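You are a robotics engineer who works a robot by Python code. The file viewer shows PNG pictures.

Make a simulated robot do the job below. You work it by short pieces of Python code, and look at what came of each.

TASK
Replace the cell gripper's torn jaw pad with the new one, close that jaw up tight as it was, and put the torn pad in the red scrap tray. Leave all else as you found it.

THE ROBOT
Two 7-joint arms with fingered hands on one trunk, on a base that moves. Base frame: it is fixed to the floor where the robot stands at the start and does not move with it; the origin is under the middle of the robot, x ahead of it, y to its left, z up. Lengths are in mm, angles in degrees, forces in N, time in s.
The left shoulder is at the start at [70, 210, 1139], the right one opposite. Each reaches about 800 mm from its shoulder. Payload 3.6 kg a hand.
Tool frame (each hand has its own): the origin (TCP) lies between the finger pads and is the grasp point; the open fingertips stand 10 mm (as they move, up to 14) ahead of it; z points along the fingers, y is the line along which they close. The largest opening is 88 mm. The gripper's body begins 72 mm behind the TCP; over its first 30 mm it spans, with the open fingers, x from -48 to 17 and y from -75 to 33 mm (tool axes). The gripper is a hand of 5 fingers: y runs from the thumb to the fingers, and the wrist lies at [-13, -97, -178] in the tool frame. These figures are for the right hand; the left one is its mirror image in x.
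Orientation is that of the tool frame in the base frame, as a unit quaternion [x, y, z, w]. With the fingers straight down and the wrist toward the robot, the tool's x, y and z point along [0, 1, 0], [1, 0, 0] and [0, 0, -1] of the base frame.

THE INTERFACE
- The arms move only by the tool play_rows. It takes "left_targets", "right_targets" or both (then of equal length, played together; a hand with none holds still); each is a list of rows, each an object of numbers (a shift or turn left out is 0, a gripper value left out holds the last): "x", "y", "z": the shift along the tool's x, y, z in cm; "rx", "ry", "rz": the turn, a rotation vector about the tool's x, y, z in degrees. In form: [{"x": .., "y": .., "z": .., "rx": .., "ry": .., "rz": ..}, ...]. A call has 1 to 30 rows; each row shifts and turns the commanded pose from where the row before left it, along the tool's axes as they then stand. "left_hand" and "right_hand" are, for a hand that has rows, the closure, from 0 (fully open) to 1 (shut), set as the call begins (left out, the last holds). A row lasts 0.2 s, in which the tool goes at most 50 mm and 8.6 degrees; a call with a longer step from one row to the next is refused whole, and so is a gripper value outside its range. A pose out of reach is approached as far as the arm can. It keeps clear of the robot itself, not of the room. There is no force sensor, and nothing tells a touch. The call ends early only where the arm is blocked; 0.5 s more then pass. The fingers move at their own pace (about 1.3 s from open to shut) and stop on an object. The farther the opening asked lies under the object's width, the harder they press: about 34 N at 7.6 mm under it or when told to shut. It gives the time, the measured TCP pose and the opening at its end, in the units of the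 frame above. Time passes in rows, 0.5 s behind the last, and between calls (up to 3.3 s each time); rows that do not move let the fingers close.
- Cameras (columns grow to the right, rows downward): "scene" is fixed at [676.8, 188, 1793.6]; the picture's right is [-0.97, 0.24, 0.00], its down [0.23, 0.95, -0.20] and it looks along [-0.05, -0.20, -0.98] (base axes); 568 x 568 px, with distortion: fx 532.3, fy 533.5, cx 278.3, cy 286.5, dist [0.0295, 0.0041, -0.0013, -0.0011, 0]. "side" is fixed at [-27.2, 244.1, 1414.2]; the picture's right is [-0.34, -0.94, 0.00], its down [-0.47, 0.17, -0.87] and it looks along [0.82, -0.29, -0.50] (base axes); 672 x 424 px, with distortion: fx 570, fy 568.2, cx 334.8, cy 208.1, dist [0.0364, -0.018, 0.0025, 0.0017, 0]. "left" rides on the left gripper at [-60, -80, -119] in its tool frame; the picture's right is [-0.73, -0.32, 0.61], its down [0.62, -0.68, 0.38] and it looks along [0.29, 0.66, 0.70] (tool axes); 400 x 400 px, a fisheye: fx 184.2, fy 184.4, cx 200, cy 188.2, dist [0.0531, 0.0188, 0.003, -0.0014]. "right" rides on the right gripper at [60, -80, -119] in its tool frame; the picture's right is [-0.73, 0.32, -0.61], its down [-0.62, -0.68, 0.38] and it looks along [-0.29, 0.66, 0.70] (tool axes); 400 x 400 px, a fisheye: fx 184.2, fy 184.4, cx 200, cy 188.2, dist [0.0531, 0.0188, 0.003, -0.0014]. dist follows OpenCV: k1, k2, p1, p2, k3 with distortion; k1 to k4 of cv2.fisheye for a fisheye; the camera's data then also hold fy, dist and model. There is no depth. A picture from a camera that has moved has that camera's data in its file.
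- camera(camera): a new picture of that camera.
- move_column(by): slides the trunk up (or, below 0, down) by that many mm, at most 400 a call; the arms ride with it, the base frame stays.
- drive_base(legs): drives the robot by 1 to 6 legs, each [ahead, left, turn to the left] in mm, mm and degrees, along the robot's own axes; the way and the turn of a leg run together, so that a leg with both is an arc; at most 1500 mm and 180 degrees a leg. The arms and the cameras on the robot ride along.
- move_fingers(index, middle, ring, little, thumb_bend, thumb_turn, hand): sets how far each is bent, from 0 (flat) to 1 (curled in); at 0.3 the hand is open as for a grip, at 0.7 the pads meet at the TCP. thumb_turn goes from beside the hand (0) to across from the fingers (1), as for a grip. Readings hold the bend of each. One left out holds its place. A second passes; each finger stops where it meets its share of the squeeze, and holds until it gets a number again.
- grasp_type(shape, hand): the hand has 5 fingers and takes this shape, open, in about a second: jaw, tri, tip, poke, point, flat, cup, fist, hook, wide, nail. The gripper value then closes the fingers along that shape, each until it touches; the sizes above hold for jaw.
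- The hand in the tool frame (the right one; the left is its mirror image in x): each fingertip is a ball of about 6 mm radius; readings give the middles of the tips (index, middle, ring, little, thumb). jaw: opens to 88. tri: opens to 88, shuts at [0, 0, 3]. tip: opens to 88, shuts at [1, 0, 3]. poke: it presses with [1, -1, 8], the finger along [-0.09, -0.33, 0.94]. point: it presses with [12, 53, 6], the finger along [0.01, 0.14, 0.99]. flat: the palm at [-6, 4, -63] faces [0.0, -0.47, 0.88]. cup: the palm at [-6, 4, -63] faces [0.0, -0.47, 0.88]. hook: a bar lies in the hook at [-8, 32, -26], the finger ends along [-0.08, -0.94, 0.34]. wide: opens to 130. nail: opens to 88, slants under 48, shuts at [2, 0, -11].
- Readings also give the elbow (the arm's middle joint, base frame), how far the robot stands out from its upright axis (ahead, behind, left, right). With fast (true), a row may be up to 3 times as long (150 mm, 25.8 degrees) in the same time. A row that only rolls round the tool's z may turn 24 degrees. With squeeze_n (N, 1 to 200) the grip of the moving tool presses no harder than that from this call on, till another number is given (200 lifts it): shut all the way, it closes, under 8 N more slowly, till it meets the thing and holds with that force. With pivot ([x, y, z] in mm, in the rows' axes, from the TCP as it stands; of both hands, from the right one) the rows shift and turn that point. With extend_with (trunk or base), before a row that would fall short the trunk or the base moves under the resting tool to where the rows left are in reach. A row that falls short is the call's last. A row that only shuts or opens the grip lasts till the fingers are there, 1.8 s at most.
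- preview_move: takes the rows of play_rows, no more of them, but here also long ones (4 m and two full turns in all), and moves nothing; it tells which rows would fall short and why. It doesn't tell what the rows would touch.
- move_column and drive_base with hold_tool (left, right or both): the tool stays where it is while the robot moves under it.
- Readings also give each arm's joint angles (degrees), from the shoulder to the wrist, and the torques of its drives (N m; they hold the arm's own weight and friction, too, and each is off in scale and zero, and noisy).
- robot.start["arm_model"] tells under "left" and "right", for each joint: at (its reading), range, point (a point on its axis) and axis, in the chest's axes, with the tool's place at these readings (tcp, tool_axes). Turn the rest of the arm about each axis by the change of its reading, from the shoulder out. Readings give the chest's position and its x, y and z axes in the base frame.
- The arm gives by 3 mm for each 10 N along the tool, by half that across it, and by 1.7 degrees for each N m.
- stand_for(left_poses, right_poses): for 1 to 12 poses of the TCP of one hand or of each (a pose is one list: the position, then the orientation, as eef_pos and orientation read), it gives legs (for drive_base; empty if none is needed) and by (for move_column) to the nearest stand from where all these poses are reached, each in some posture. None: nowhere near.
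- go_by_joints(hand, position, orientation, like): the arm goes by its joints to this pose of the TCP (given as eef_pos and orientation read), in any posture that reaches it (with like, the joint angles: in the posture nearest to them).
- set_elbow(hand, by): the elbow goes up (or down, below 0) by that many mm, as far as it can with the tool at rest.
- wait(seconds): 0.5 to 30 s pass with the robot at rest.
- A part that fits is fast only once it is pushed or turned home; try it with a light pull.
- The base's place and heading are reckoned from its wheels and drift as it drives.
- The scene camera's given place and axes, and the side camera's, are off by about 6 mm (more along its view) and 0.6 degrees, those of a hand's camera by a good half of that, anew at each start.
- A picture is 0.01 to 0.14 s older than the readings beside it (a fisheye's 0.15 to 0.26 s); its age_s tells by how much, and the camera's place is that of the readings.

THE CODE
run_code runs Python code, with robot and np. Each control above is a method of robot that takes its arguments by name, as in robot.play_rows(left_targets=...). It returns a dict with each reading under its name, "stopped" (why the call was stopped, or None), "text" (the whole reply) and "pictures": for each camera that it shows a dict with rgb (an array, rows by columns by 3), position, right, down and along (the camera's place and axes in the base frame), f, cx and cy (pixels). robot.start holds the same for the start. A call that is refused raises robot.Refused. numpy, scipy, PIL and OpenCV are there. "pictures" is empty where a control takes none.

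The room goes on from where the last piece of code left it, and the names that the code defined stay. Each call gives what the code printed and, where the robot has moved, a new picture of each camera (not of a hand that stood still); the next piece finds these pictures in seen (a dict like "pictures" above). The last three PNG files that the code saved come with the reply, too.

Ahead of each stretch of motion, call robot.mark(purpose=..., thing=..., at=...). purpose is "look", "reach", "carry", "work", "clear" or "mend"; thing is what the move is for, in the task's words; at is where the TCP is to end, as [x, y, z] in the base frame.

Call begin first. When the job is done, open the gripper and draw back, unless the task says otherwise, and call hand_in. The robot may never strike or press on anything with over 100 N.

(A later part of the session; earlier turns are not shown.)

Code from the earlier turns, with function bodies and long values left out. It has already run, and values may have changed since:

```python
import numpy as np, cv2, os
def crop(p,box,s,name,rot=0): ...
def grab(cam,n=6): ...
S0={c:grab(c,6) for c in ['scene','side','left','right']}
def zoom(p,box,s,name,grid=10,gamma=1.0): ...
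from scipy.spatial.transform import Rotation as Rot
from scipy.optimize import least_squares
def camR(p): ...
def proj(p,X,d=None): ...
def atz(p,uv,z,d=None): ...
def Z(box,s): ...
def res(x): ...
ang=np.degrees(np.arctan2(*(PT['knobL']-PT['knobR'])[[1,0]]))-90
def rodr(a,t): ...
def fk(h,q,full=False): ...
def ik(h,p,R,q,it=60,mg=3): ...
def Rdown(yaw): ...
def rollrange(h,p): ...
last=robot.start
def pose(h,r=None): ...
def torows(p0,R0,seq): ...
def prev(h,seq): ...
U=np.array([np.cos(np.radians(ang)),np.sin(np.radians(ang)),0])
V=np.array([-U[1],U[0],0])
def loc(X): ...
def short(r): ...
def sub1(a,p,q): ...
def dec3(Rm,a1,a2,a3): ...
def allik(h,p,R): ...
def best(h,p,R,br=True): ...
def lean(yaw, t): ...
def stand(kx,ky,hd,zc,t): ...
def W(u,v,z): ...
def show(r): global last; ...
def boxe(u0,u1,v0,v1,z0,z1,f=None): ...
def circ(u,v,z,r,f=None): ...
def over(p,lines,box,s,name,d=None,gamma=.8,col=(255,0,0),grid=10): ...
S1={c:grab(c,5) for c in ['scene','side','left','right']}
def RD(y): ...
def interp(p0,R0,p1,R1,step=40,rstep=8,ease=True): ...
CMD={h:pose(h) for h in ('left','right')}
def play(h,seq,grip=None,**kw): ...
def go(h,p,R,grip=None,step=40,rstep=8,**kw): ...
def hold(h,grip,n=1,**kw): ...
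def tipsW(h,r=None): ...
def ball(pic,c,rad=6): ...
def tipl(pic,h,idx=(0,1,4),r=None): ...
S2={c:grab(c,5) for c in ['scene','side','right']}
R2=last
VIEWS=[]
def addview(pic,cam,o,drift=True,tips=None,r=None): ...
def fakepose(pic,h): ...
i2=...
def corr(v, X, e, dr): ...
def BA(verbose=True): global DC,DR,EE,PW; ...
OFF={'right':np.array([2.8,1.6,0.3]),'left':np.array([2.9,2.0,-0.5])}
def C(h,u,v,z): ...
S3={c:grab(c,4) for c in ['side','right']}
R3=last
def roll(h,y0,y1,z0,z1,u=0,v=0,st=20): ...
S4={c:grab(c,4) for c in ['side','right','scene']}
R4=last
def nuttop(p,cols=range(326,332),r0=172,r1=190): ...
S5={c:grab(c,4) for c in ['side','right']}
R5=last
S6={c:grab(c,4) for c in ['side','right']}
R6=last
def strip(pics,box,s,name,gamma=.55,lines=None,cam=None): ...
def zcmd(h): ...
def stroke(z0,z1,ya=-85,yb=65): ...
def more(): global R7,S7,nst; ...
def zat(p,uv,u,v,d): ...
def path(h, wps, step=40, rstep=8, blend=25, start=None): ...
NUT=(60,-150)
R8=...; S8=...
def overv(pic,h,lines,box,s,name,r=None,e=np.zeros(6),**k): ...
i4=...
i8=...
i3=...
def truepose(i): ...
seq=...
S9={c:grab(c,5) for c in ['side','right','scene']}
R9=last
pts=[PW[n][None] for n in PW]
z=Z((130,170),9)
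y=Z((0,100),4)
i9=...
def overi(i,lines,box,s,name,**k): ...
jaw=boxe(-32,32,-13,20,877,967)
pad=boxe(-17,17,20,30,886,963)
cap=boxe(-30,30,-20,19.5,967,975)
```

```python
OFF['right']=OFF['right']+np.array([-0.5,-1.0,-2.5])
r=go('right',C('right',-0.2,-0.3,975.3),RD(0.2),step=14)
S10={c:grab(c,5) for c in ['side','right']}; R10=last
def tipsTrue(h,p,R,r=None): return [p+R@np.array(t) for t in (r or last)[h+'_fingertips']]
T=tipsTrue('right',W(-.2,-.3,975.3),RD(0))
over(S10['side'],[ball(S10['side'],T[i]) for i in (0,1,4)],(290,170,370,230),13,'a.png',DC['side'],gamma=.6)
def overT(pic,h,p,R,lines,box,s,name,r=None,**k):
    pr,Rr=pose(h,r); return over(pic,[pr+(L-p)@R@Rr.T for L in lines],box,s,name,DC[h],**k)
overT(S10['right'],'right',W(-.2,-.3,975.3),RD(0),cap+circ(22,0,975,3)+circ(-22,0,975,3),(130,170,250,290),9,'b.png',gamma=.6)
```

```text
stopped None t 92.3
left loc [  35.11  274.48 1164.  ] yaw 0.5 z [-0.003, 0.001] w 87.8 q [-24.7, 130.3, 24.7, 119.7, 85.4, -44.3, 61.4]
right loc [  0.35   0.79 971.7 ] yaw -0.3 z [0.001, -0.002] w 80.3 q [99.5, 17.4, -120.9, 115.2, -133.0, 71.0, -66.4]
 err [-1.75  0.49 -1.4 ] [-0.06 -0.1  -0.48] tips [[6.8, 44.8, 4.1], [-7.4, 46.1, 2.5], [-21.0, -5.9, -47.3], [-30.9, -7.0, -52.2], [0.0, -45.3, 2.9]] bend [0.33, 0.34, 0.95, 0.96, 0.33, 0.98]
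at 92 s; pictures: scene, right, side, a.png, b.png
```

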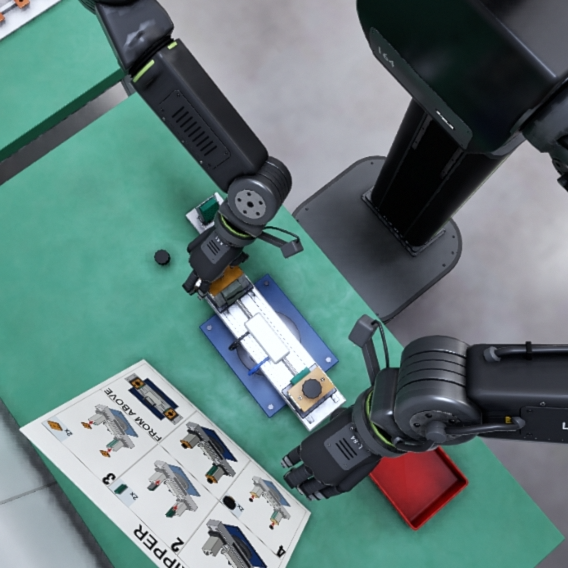

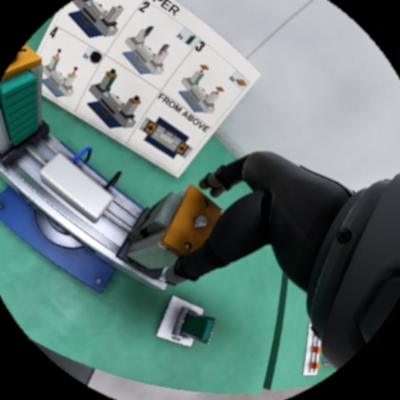

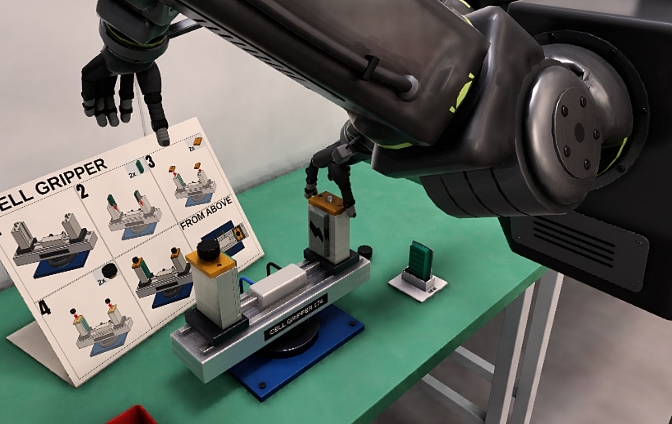

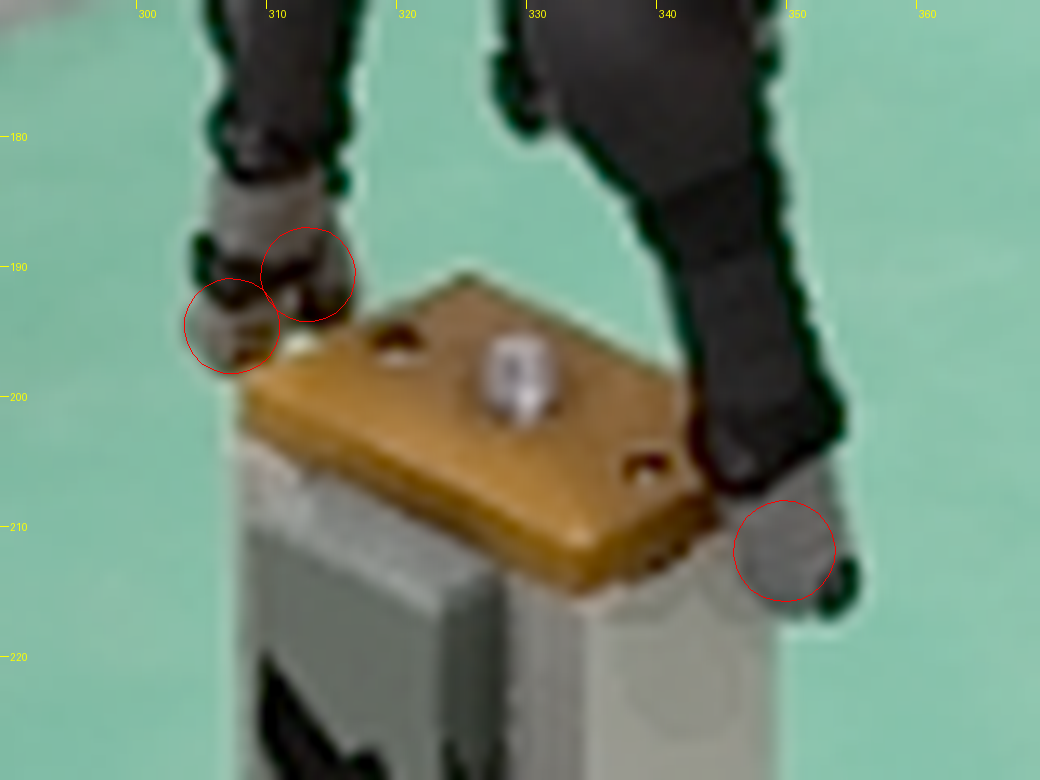

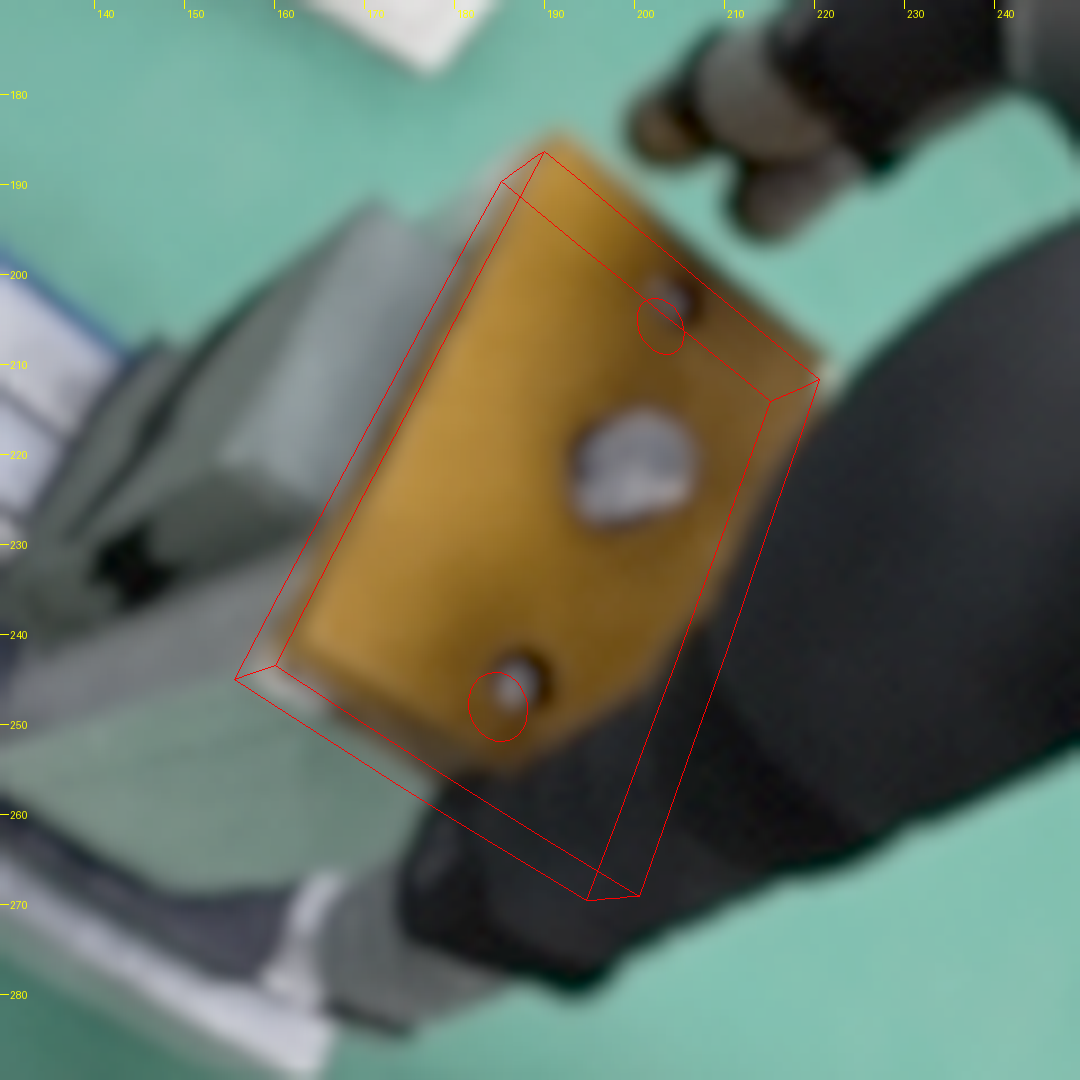

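```python
overv(S10['right'],'right',pts,(0,180,230,360),5,'a.png',gamma=.7)
z=Z((130,170),9)
o={'holeRf':z(672,302),'holeRn':z(517,683),'cap_ff':z(560,125),'cap_bf':z(832,362),'cap_fn':z(300,638)}
def pnp(pic,h,o,r=None,P=None,rs=.25,ps=2.):
    P=P or PW; v=dict(drift=True); v['p'],v['R']=pose(h,r); X=np.array([P[n] for n in o]); uv=np.array(list(o.values()))
    f=lambda e:np.r_[(proj(pic,corr(v,X,e,DR),DC[h])-uv).ravel()/.35,e/[ps,ps,ps,rs,rs,rs]]
    s=least_squares(f,np.zeros(6),loss='soft_l1'); e=s.x
    p=least_squares(lambda X:corr(v,X,e,DR)-v['p'],v['p']).x
    R=(Rot.from_rotvec(np.radians(e[3:]))*Rot.from_euler('z',DR[3],degrees=True)).inv().as_matrix()@v['R']
    print('true',loc(p),'yaw',round(np.degrees(np.arctan2(R[1,1],R[0,1]))-ang,2),'z',np.round([R[:,2]@U,R[:,2]@V],3).tolist(),'e',e,'res',np.round(f(e)[:-6]*.35,1))
    return p,R
p,R=pnp(S10['right'],'right',o)
```

```text
true [ -2.8   -0.55 973.72] yaw -0.42 z [0.001, -0.004] e [-0.13  0.22 -0.41  0.11  0.02 -0.11] res [ 0.4  0.   0.7 -0.2 -0.4  0.7  0.  -0.4 -0.5  0.1]
at 92 s; pictures: a.png
```

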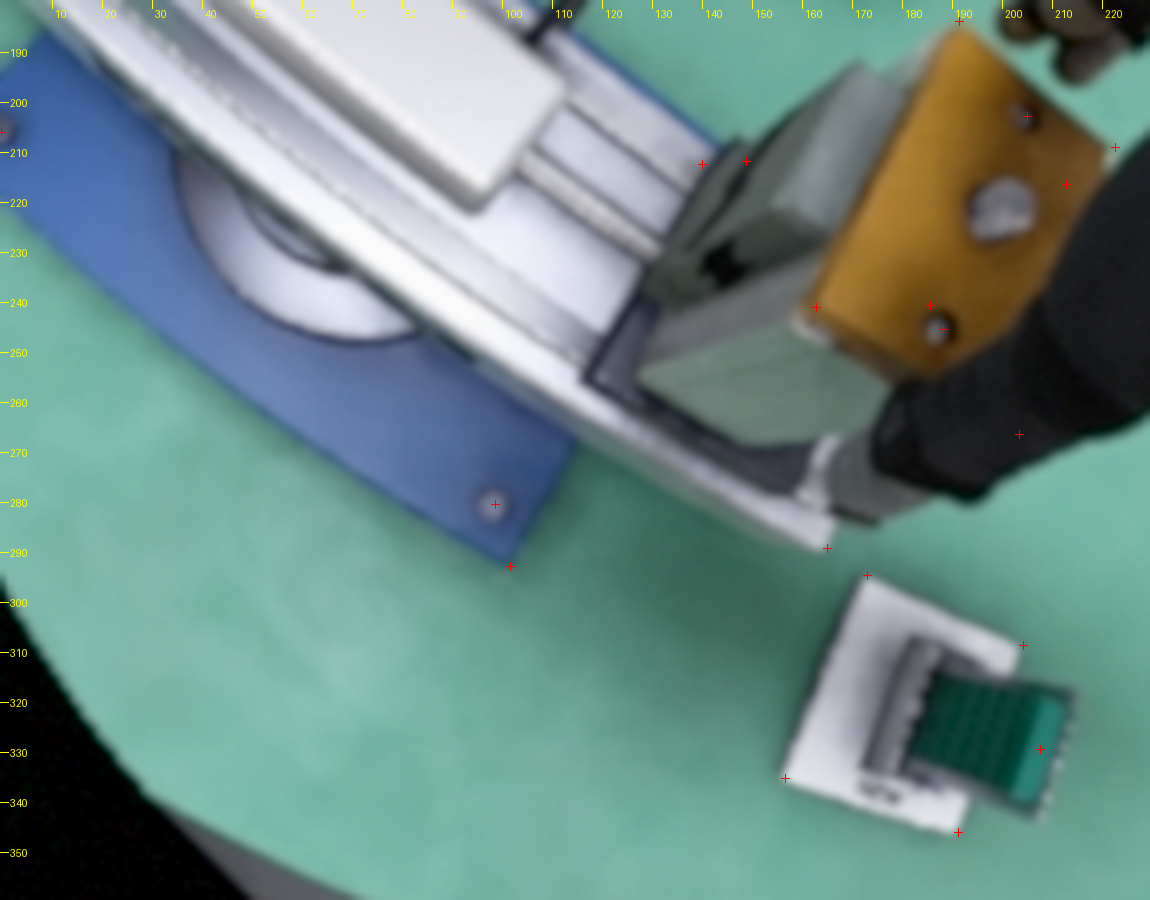

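```python
L10=grab('left',4); 
OFF['right']=OFF['right']+np.array([1.6,0.2,1.5])
r=play('right',[(C('right',-0.2,-0.3,975.3),RD(0.4))])
r=hold('right',1.0,squeeze_n=22)
S11={c:grab(c,5) for c in ['side','right','left']}; R11=last
zoom(S11['side'],(290,170,370,230),13,'a.png',gamma=.6)
overv(S11['right'],'right',cap+circ(21.7,-.1,975,3)+circ(-22.1,-.5,975,3),(130,170,250,290),9,'b.png',gamma=.6)
def shift(a,b,box):
    f=lambda p:cv2.cvtColor(p['rgb'],cv2.COLOR_RGB2GRAY).astype(np.float32)
    A=f(a)[box[1]:box[3],box[0]:box[2]]; M=np.float32([[1,0,box[0]],[0,1,box[1]]])
    cc,M=cv2.findTransformECC(A,f(b),M,cv2.MOTION_TRANSLATION,(3,100,1e-5),None,1); return np.array([M[0,2]-box[0],M[1,2]-box[1]]),cc
print(shift(S1['left'],L10,(280,220,335,285)),shift(S1['left'],S11['left'],(280,220,335,285)),S1['left']['position'],L10['position'],S11['left']['position'])
```

```text
stopped None t 92.9
left loc [  35.11  274.48 1164.  ] yaw 0.5 z [-0.003, 0.001] w 87.8 q [-24.7, 130.3, 24.7, 119.7, 85.4, -44.3, 61.4]
right loc [  3.63   0.5  973.4 ] yaw 0.4 z [-0.003, -0.002] w 80.3 q [99.8, 17.6, -120.9, 115.0, -132.7, 70.4, -67.3]
 err [-0.07 -0.   -1.2 ] [-0.19  0.12 -0.02] tips [[6.8, 44.8, 4.1], [-7.4, 46.1, 2.5], [-21.0, -5.9, -47.3], [-30.9, -7.0, -52.2], [0.0, -45.3, 2.9]] bend [0.33, 0.34, 0.95, 0.96, 0.33, 0.98]
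stopped None t 94.6
left loc [  35.25  274.53 1163.9 ] yaw 0.5 z [-0.003, 0.001] w 87.8 q [-24.7, 130.3, 24.7, 119.7, 85.4, -44.3, 61.4]
right loc [  4.21   0.56 973.5 ] yaw 0.4 z [-0.003, -0.002] w 59.5 q [99.8, 17.6, -120.9, 115.0, -132.7, 70.4, -67.3]
 err [ 0.51  0.06 -1.1 ] [-0.19  0.12 -0.02] tips [[6.5, 34.2, 5.1], [-7.1, 34.3, 3.1], [-21.0, -5.9, -47.3], [-30.9, -7.0, -52.2], [-0.3, -36.8, 3.4]] bend [0.44, 0.44, 0.95, 0.96, 0.42, 0.99]
(array([ 0.45, -0.49], dtype=float32), 0.9756405899774968) (array([ 0.49, -0.5 ], dtype=float32), 0.9742390385909985) [ 599.4  156.5 1283.9] [ 600.9  157.8 1284.7] [ 601.1  157.8 1284.6]
at 95 s; pictures: scene, right, side, a.png, b.png
```

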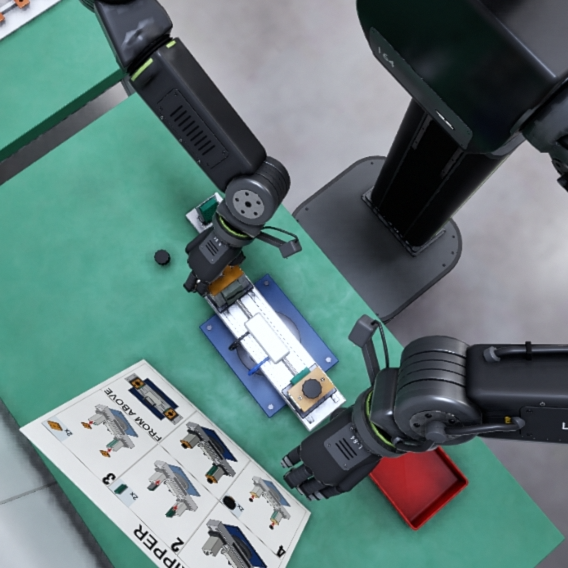

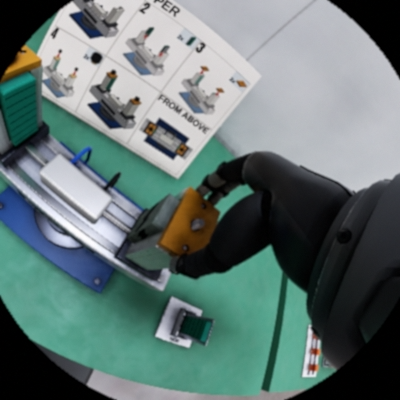

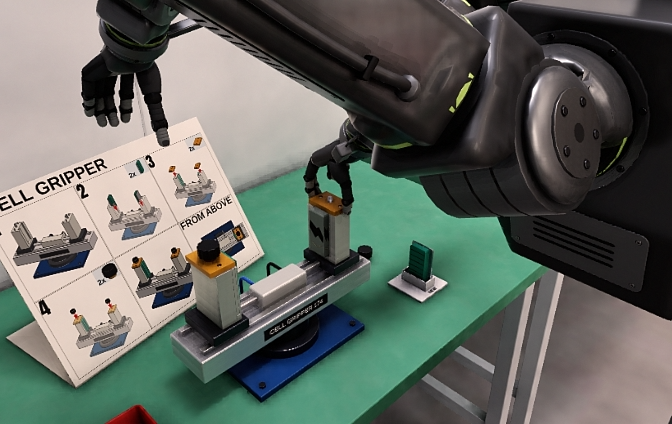

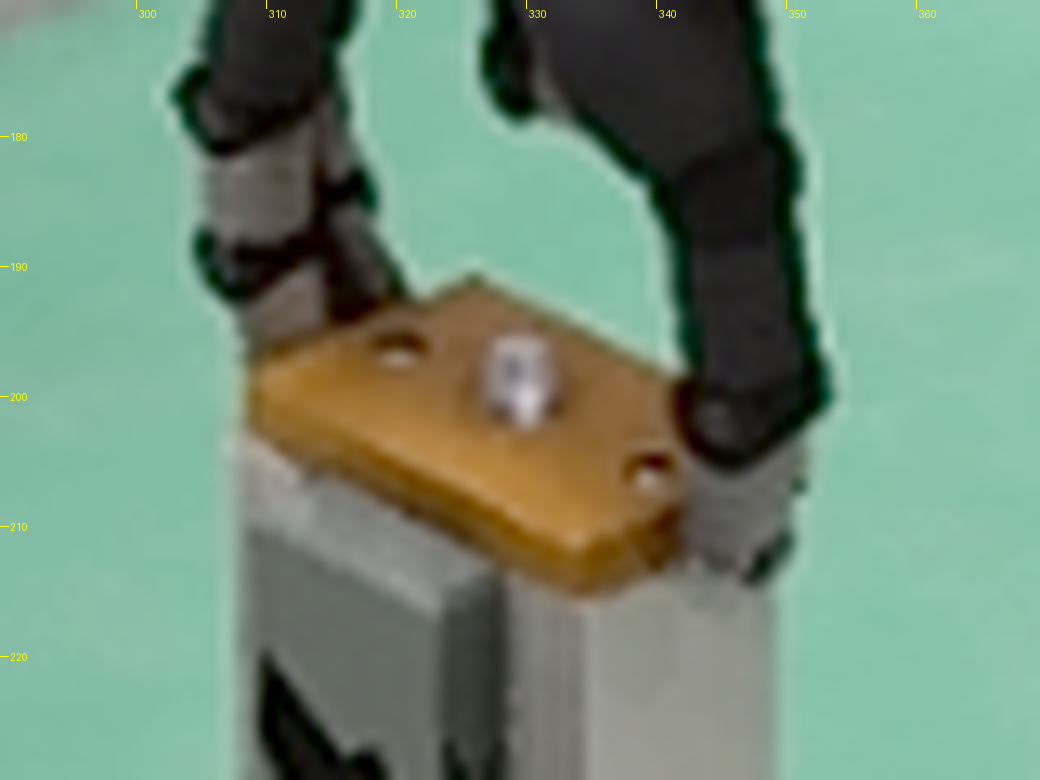

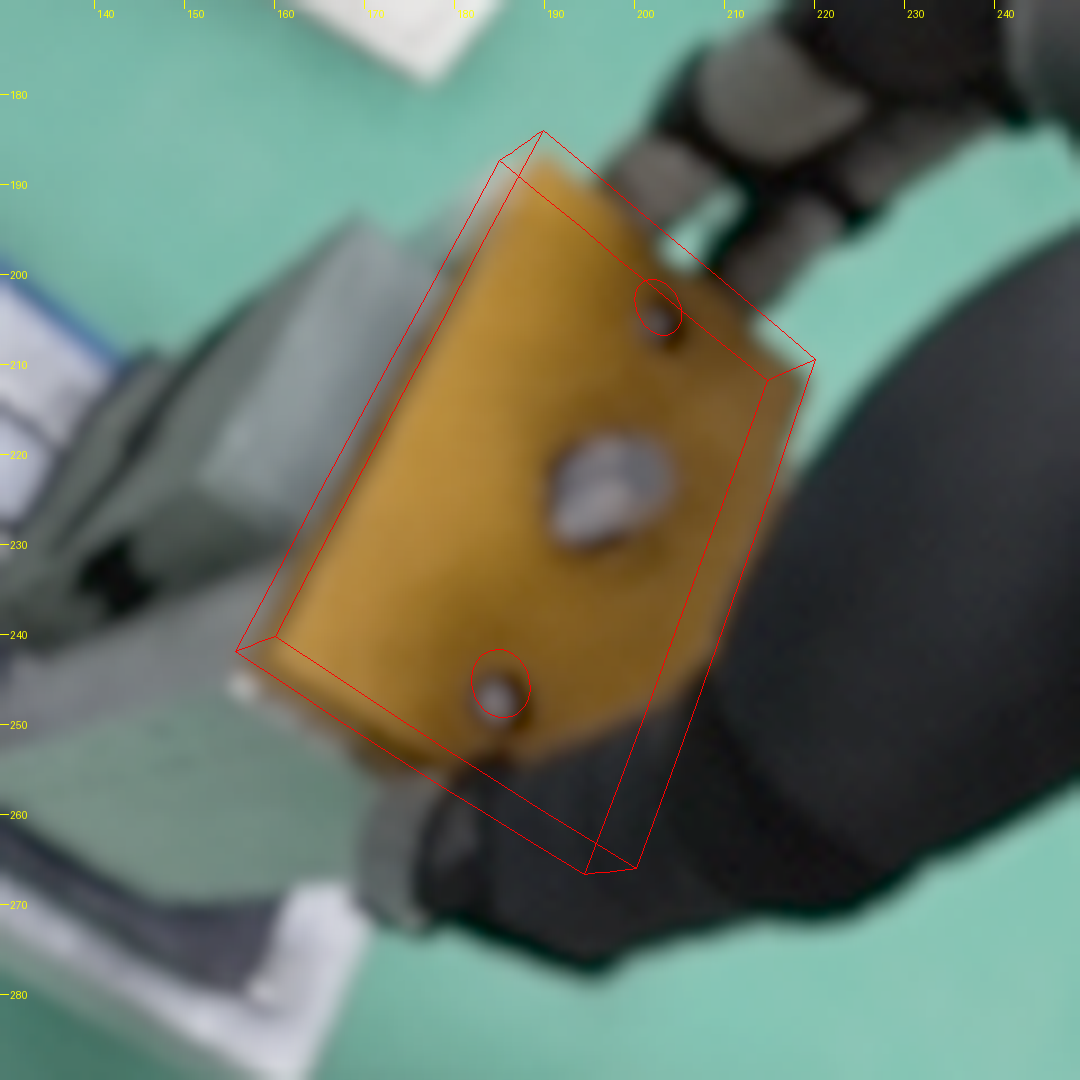

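```python
prs=[(S0,robot.start),(S2,R2),(S3,R3),(S4,R4),(S5,R5),(S6,R6),(S7,R7),(S8,R8),(S9,R9),(S10,R10),(S11,R11)]
ms=[];Rs=[]
for S,r in prs:
    p,R=pose('right',r); ms.append(R.T@(S['right']['position']-p)); Rs.append(R.T@camR(S['right']).T)
print(np.array(ms)); print(np.mean(ms,0)); Rm=Rot.from_matrix(Rs).mean(); print(Rm.as_matrix().T.round(4).tolist(),np.degrees((Rot.from_matrix(Rs)*Rm.inv()).as_rotvec()).std(0))
for S,r in [(S0,robot.start),(S11,R11)]:
    p,R=pose('left',r); print(R.T@(S['left']['position']-p),(R.T@camR(S['left']).T).T.round(4).tolist())
```

```text
[[  61.2   -77.74 -119.68]
 [  61.26  -79.15 -119.58]
 [  60.22  -79.62 -118.92]
 [  59.39  -79.35 -118.4 ]
 [  61.31  -78.66 -118.43]
 [  58.79  -78.8  -120.15]
 [  60.3   -78.55 -119.  ]
 [  60.7   -79.77 -121.04]
 [  58.86  -80.69 -120.29]
 [  60.21  -78.1  -119.89]
 [  59.84  -81.7  -119.95]]
[  60.19  -79.28 -119.58]
[[-0.7262, 0.3226, -0.6071], [-0.6235, -0.6811, 0.3839], [-0.2896, 0.6573, 0.6957]] [0.07 0.06 0.08]
[ -60.43  -78.33 -120.3 ] [[-0.7262, -0.3249, 0.6059], [0.6239, -0.6818, 0.3821], [0.2889, 0.6555, 0.6978]]
[ -61.06  -78.33 -120.52] [[-0.7268, -0.322, 0.6067], [0.6231, -0.6809, 0.3849], [0.2892, 0.6578, 0.6955]]
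at 95 s; pictures: none, as the robot has not moved
```

```python
MR={'right':Rm.as_matrix()}; Mx=np.diag([-1,1,1.]); MR['left']=Mx@MR['right']@np.diag([-1,1,1.])
MT={'right':np.array([60.1,-79.6,-119.4]),'left':np.array([-60.1,-79.6,-119.4])}
print(MR['left'].T.round(3).tolist())
def picpose(pic,h):
    R=camR(pic).T@MR[h].T; return np.array(pic['position'])-R@MT[h],R
def addview(pic,cam,o,drift=True,tips=None,r=None):
    v=dict(pic=pic,cam=cam,o=o,drift=drift,tips=[])
    if cam in('left','right'):
        v['p'],v['R']=picpose(pic,cam)
        if tips: v['tips']=[(v['p']+v['R']@np.array((r or last)[cam+'_fingertips'][i]),uv) for i,uv in tips.items()]
    VIEWS.append(v); return len(VIEWS)-1
for v in VIEWS:
    if 'p' in v:
        p,R=picpose(v['pic'],v['cam']); v['tips']=[(p+R@v['R'].T@(t-v['p']),uv) for t,uv in v['tips']]; v['p'],v['R']=p,R
z=Z((130,170),9); y=Z((0,180),5)
i10=addview(S10['right'],'right',dict(o,boltRn=y(493,506),blueRn=y(509,567),railRn=y(829,552),hold_ff=y(865,573),hold_fn=y(783,779),hold_bn=y(957,832),hold_bf=y(1024,648)),tips={0:z(668,128),1:z(769,200)},r=R10)
i11=addview(S11['right'],'right',{'holeRf':z(661,324),'holeRn':z(499,700),'cap_ff':z(543,155),'cap_bf':z(816,383),'cap_fn':z(277,657)})
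BA()
for i in (i2,i3,i4,i8,i9,i10,i11): print(i,'true',truepose(i),'pic',loc(VIEWS[i]['p']))
print({n:loc(PW[n]).round(1).tolist() for n in ['knob','holeRf','holeRn','cap_bf','cap_ff','cap_bn','cap_fn','newpad']})
print('cmd',loc(CMD['right'][0]))
```

```text
[[-0.726, -0.323, 0.607], [0.623, -0.681, 0.384], [0.29, 0.657, 0.696]]
0 scene e [ 0.  0.  0. -0. -0.  0.] rms 0.27 {'capL_bn': [-0.1, -1.3]}
1 side e [-0. -0. -0.  0.  0. -0.] rms 0.25 {'knob': [-0.1, 0.8]}
2 left e [ 0.26 -0.96 -0.58  0.04 -0.01 -0.06] rms 0.29 {'cap_fn': [-1.0, -0.2], 'knobL': [-0.7, -0.1]}
3 right e [ 0.13  0.24 -0.43 -0.06 -0.04  0.06] rms 0.27 {}
4 left e [-0.44  0.59  0.96 -0.02  0.    0.01] rms 0.21 {}
5 right e [ 0.14 -0.35  0.54 -0.05  0.08 -0.05] rms 0.2 {}
6 right e [ 0.89  1.08 -0.51  0.28 -0.11  0.02] rms 0.2 {}
7 right e [ 1.06 -0.23  0.14  0.15 -0.11  0.5 ] rms 0.28 {}
8 right e [-0.65  0.02 -0.57 -0.13 -0.07 -0.53] rms 0.29 {}
9 right e [-0.25  0.38  0.3  -0.07 -0.03  0.05] rms 0.34 {'cap_ff': [0.3, -0.9]}
10 right e [ 0.25 -0.44 -0.57  0.09 -0.07  0.04] rms 0.27 {}
11 right e [-0.17  0.22  0.04 -0.02  0.04  0.  ] rms 0.29 {}
12 right e [-0.34 -1.47 -0.57 -0.01 -0.01 -0.04] rms 0.14 {}
{'scene': array([-0.34,  0.3 ,  2.84, -0.02, -0.52,  0.14]), 'side': array([ 2.43,  1.4 ,  8.64,  0.47, -0.03,  0.28]), 'left': array([ 0.55,  0.88,  0.74, -0.08,  0.01, -0.13]), 'right': array([ 1.4 , -0.95,  1.21, -0.23, -0.3 ,  0.37])}
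drift [ 2.27  2.15 -2.21  0.25] loc 2.960200265644764 1.0007755296864707
6 true [  -2.57   -0.57 1030.75] pic [   1.65    1.03 1028.04]
9 true [ -0.57  -0.48 991.1 ] pic [  2.33   0.96 989.2 ]
7 true [  0.01   0.2  992.  ] pic [  3.83   0.54 989.93]
8 true [  58.72 -150.09  782.75] pic [  61.74 -148.55  779.98]
10 true [   0.04    0.12 1003.91] pic [   3.04    0.62 1001.14]
11 true [ -1.1   -0.09 974.18] pic [  1.8    1.18 972.01]
12 true [  0.2    0.34 977.  ] pic [  2.24   0.14 974.22]
{'knob': [-0.5, -0.3, 995.0], 'holeRf': [21.7, -0.1, 975.0], 'holeRn': [-22.1, -0.4, 974.9], 'cap_bf': [29.5, -20.5, 974.6], 'cap_ff': [29.3, 19.4, 975.1], 'cap_bn': [-30.1, -20.6, 974.4], 'cap_fn': [-29.9, 19.4, 974.5], 'newpad': [-69.8, -153.2, 848.4]}
cmd [  3.7   0.5 974.6]
at 95 s; pictures: none, as the robot has not moved
```

```python
CAPPOSE=CMD['right']
robot.mark(purpose='carry',thing='orange cap off its pins',at=(CAPPOSE[0]+[0,0,25]).tolist())
r=play('right',[(CAPPOSE[0]+[0,0,d],CAPPOSE[1]) for d in (2,5,9,14,20,25)])
S12={c:grab(c,5) for c in ['side','right']}; R12=last
zoom(S12['side'],(290,160,370,230),13,'a.png',gamma=.6)
strip([S11['right'],S12['right']],(135,175,230,285),8,'b.png',gamma=.6)
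```

```text
stopped None t 96.3
left loc [  34.98  274.43 1164.1 ] yaw 0.5 z [-0.003, 0.001] w 87.8 q [-24.7, 130.3, 24.7, 119.7, 85.4, -44.3, 61.4]
right loc [  3.24  -0.1  999.1 ] yaw 0.4 z [-0.003, -0.002] w 52.3 q [102.8, 18.7, -119.0, 116.6, -129.1, 71.3, -69.1]
 err [-0.46 -0.6  -0.5 ] [-0.19  0.12 -0.02] tips [[7.1, 33.0, 2.9], [-8.4, 32.8, 3.4], [-20.6, -3.8, -54.4], [-30.6, -4.8, -59.3], [0.1, -34.0, 3.4]] bend [0.46, 0.46, 1.0, 1.0, 0.47, 0.99]
at 96 s; pictures: scene, right, side, a.png, b.png
```

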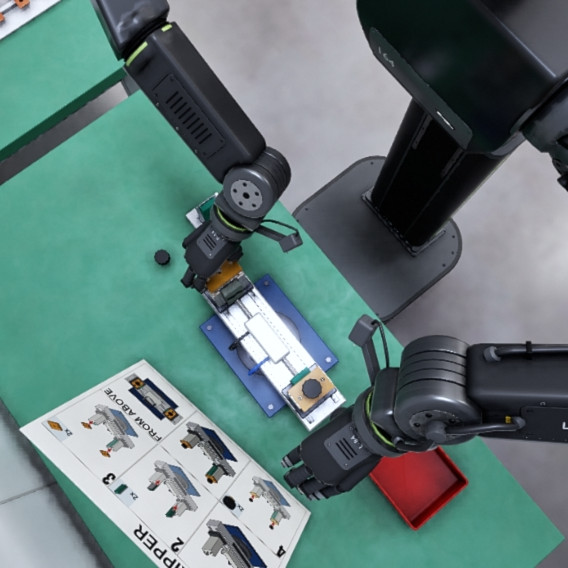

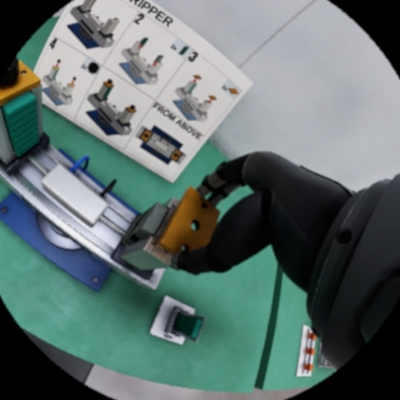

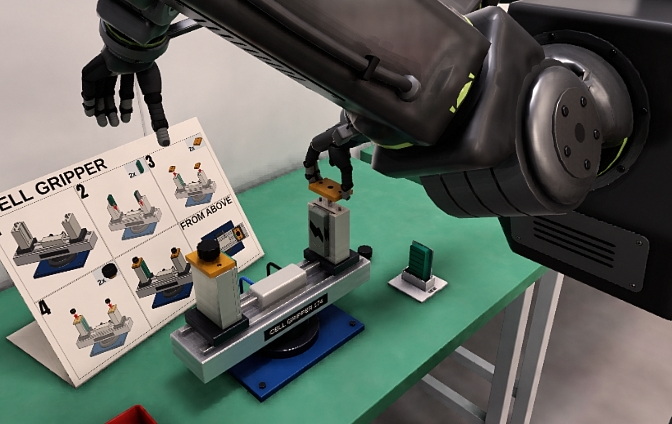

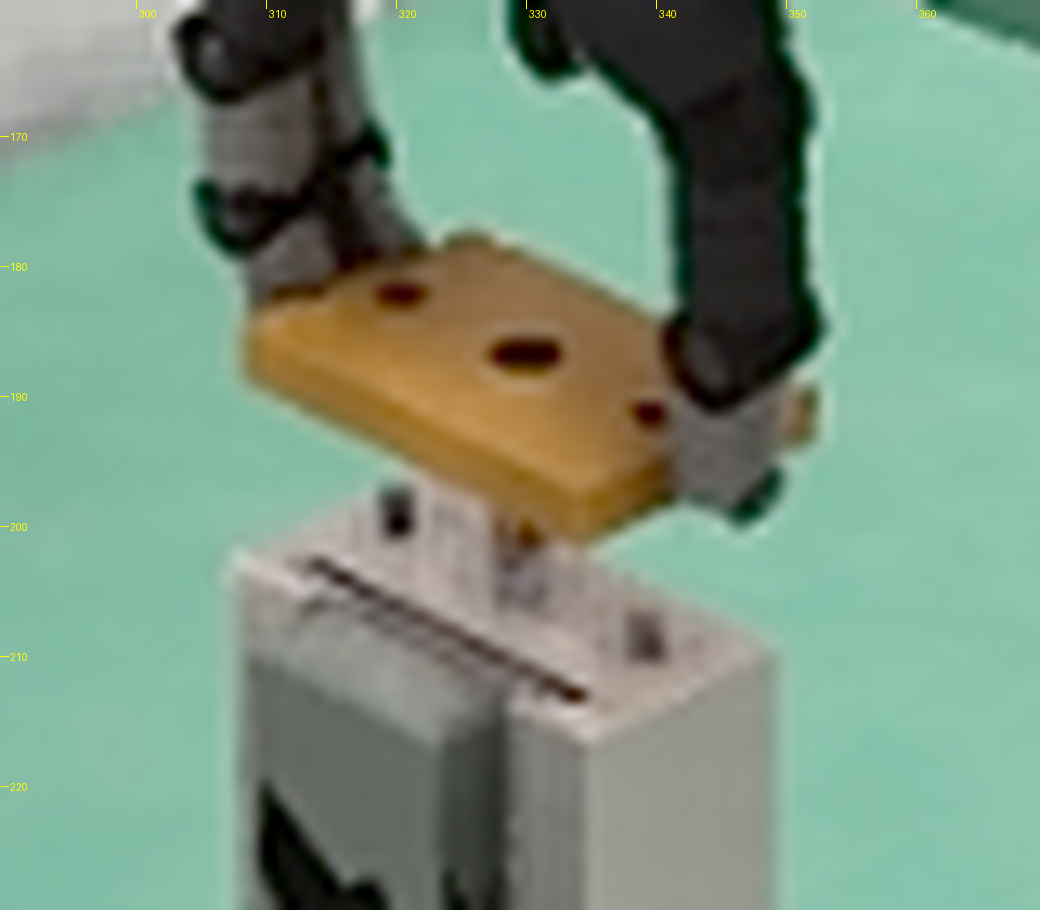

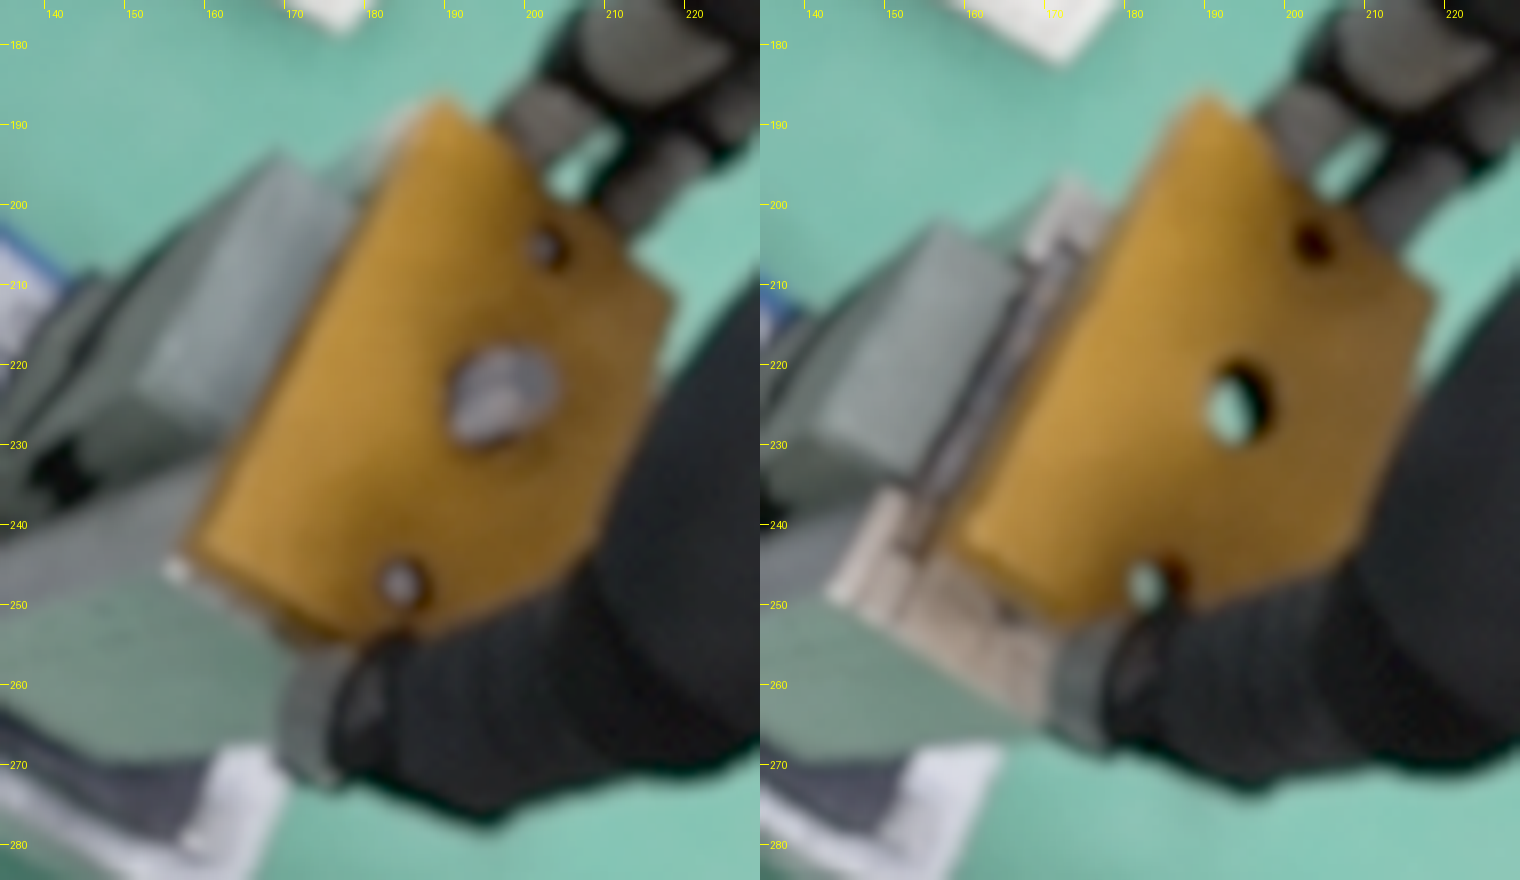

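```python
def LR(t,y=0): return lean(ang+y,t)
def chest(r=None):
    r=r or last; return np.array(r['chest position']),np.array(r['chest axes']).T
def tochest(p,R): c,A=chest(); return A.T@(p-c),A.T@R
for nm,p,R in [('pre',W(0,90,1070),LR(15)),('pad',W(0,27,957),LR(15)),('up',W(0,27,1060),LR(15)),('tray',W(-60,430,860),LR(15)),('newup',W(-70,-148,930),LR(15)),('new',W(-70,-148,843),LR(15))]:
    Q,mg,El=allik('left',*tochest(p,R))
    for sg in (1,-1):
        k=(Q[:,1]<90)&(Q[:,5]*sg>0)
        if k.any(): i=np.where(k)[0][mg[k].argmax()]; print(nm,sg,Q[i].round(0),mg[i].round(0),El[i].round(0),k.sum())
seq=path('right',[(C('right',10,-20,1012),RD(3),20),(C('right',105,-200,1005),RD(40))])
print(len(seq),short(prev('right',seq)))
```

```text
pre 1 [  98.   47. -103.  129. -129.   65.  -83.] 15.0 [295. 416.  25.] 16
pre -1 [  98.   47. -103.  129.   51.  -65.   97.] 15.0 [295. 416.  25.] 16
pad 1 [  96.   26. -124.  118. -147.   57.  -57.] 17.0 [353. 324.  16.] 21
pad -1 [  96.   26. -124.  118.   33.  -57.  123.] 23.0 [353. 324.  16.] 21
up 1 [ 111.   29. -118.  124. -129.   59.  -65.] 20.0 [334. 339.  87.] 18
up -1 [ 111.   29. -118.  124.   51.  -59.  115.] 20.0 [334. 339.  87.] 18
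tray 1 [  60.   87. -104.  100.  -96.    8. -163.] 9.0 [104. 515. -29.] 23
tray -1 [-19.  81. -17. 100.  82. -17.  12.] 44.0 [ 75. 512. -62.] 34
newup 1 [  92.  -10. -123.  103. -139.   68.  -41.] 13.0 [366. 134.  -2.] 15
newup -1 [  92.  -10. -123.  103.   41.  -68.  139.] 13.0 [366. 134.  -2.] 15
new 1 [  77.  -10. -126.   91. -151.   66.  -43.] 13.0 [354. 134. -84.] 23
new -1 [  74.   -8. -124.   91.   28.  -67.  134.] 14.0 [352. 142. -95.] 39
8 right hand would fall short: row 8 (row 8: joint 7 at its end (1 is at the shoulder); short by 8.0 mm and 2.0 degrees; another posture of the arm reaches the last pose; with extend_with the robot looks for a place from which the rows are in reach)
at 96 s; pictures: scene, side
```

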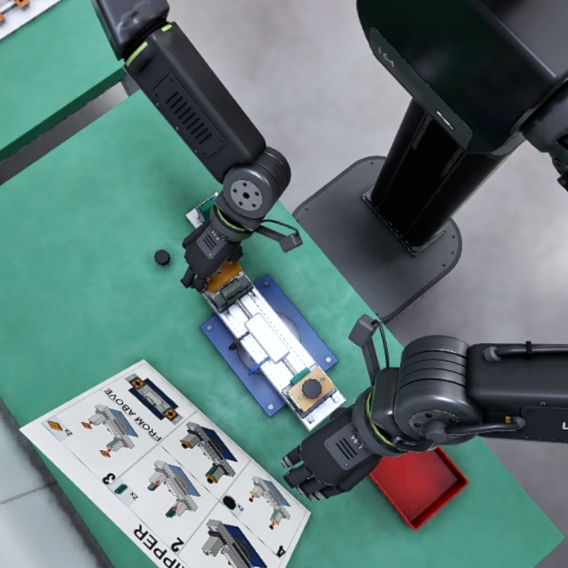

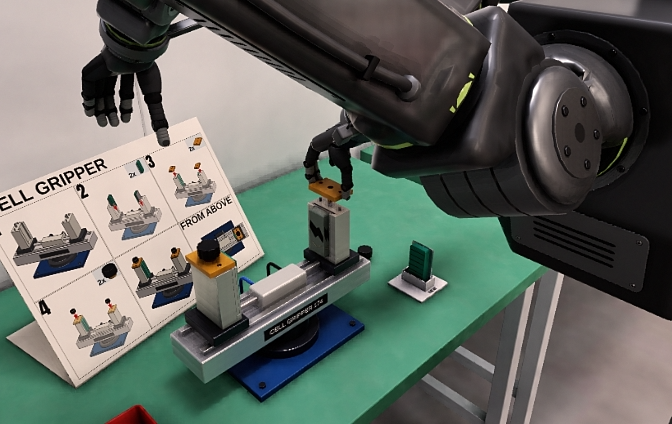

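```python
seq=path('right',[(C('right',10,-20,1012),RD(3),20),(C('right',110,-200,1005),RD(33))])
r=prev('right',seq); print(short(r))
if 'every row' in r['text']:
    robot.mark(purpose='carry',thing='orange cap, held aside',at=seq[-1][0].tolist())
    r=play('right',seq)
S13={c:grab(c,6) for c in ['side','right','scene']}; R13=last
zoom(S13['scene'],(185,240,265,320),12,'a.png',gamma=1.3)
zoom(S13['side'],(295,180,375,275),11,'b.png',gamma=.9)
q0=np.array(last['left_joint angles']); c,A=chest()
for q1 in ([98,47,-103,129,51,-65,97],):
    for t in np.linspace(0,1,11):
        p,R,Ax,Pp=fk('left',q0+(np.array(q1)-q0)*t,True); print(round(t,1),loc(c+A@p).round(0),'cam',loc(c+A@(p+R@MT['left'])).round(0),'wr',loc(c+A@Pp[5]).round(0),'el',loc(c+A@Pp[3]).round(0))
```

```text
every row is in reach
stopped None t 99.4
left loc [  35.09  272.51 1165.2 ] yaw 0.5 z [-0.003, 0.001] w 87.8 q [-24.5, 130.3, 24.8, 119.6, 85.8, -44.4, 61.1]
right loc [ 113.28 -198.91 1004.8 ] yaw 32.7 z [0.002, -0.001] w 52.1 q [104.4, 50.4, -124.1, 96.5, -94.8, 30.2, -162.0]
 err [-0.62  0.29  0.5 ] [-0.03 -0.11 -0.31] tips [[7.8, 32.6, 3.5], [-6.7, 32.2, 3.1], [-20.6, -3.8, -54.4], [-30.6, -4.8, -59.3], [-1.0, -34.1, 3.8]] bend [0.46, 0.46, 1.0, 1.0, 0.47, 1.0]
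0.0 [  32.  272. 1166.] cam [ -47.  211. 1286.] wr [ -65.  284. 1344.] el [-291.  445. 1437.]
0.1 [  19.  342. 1170.] cam [ -52.  273. 1291.] wr [ -87.  344. 1343.] el [-338.  476. 1416.]
0.2 [   2.  384. 1157.] cam [ -61.  317. 1282.] wr [-108.  387. 1327.] el [-373.  499. 1381.]
0.3 [  -9.  395. 1131.] cam [ -67.  338. 1264.] wr [-121.  407. 1300.] el [-390.  516. 1337.]
0.4 [ -10.  377. 1102.] cam [ -66.  335. 1241.] wr [-122.  406. 1269.] el [-389.  524. 1292.]
0.5 [  -3.  335. 1080.] cam [ -58.  308. 1223.] wr [-113.  383. 1244.] el [-369.  525. 1252.]
0.6 [   6.  278. 1068.] cam [ -50.  264. 1212.] wr [ -99.  343. 1228.] el [-335.  517. 1224.]
0.7 [  11.  215. 1065.] cam [ -47.  208. 1209.] wr [ -87.  293. 1224.] el [-291.  503. 1212.]
0.8 [  10.  157. 1067.] cam [ -52.  151. 1210.] wr [ -83.  238. 1228.] el [-245.  482. 1219.]
0.9 [   4.  112. 1070.] cam [ -65.   99. 1208.] wr [ -88.  187. 1234.] el [-204.  455. 1244.]
1.0 [  -0.   86. 1071.] cam [ -82.   60. 1201.] wr [ -99.  146. 1239.] el [-173.  425. 1284.]
at 99 s; pictures: scene, right, side, a.png, b.png
```

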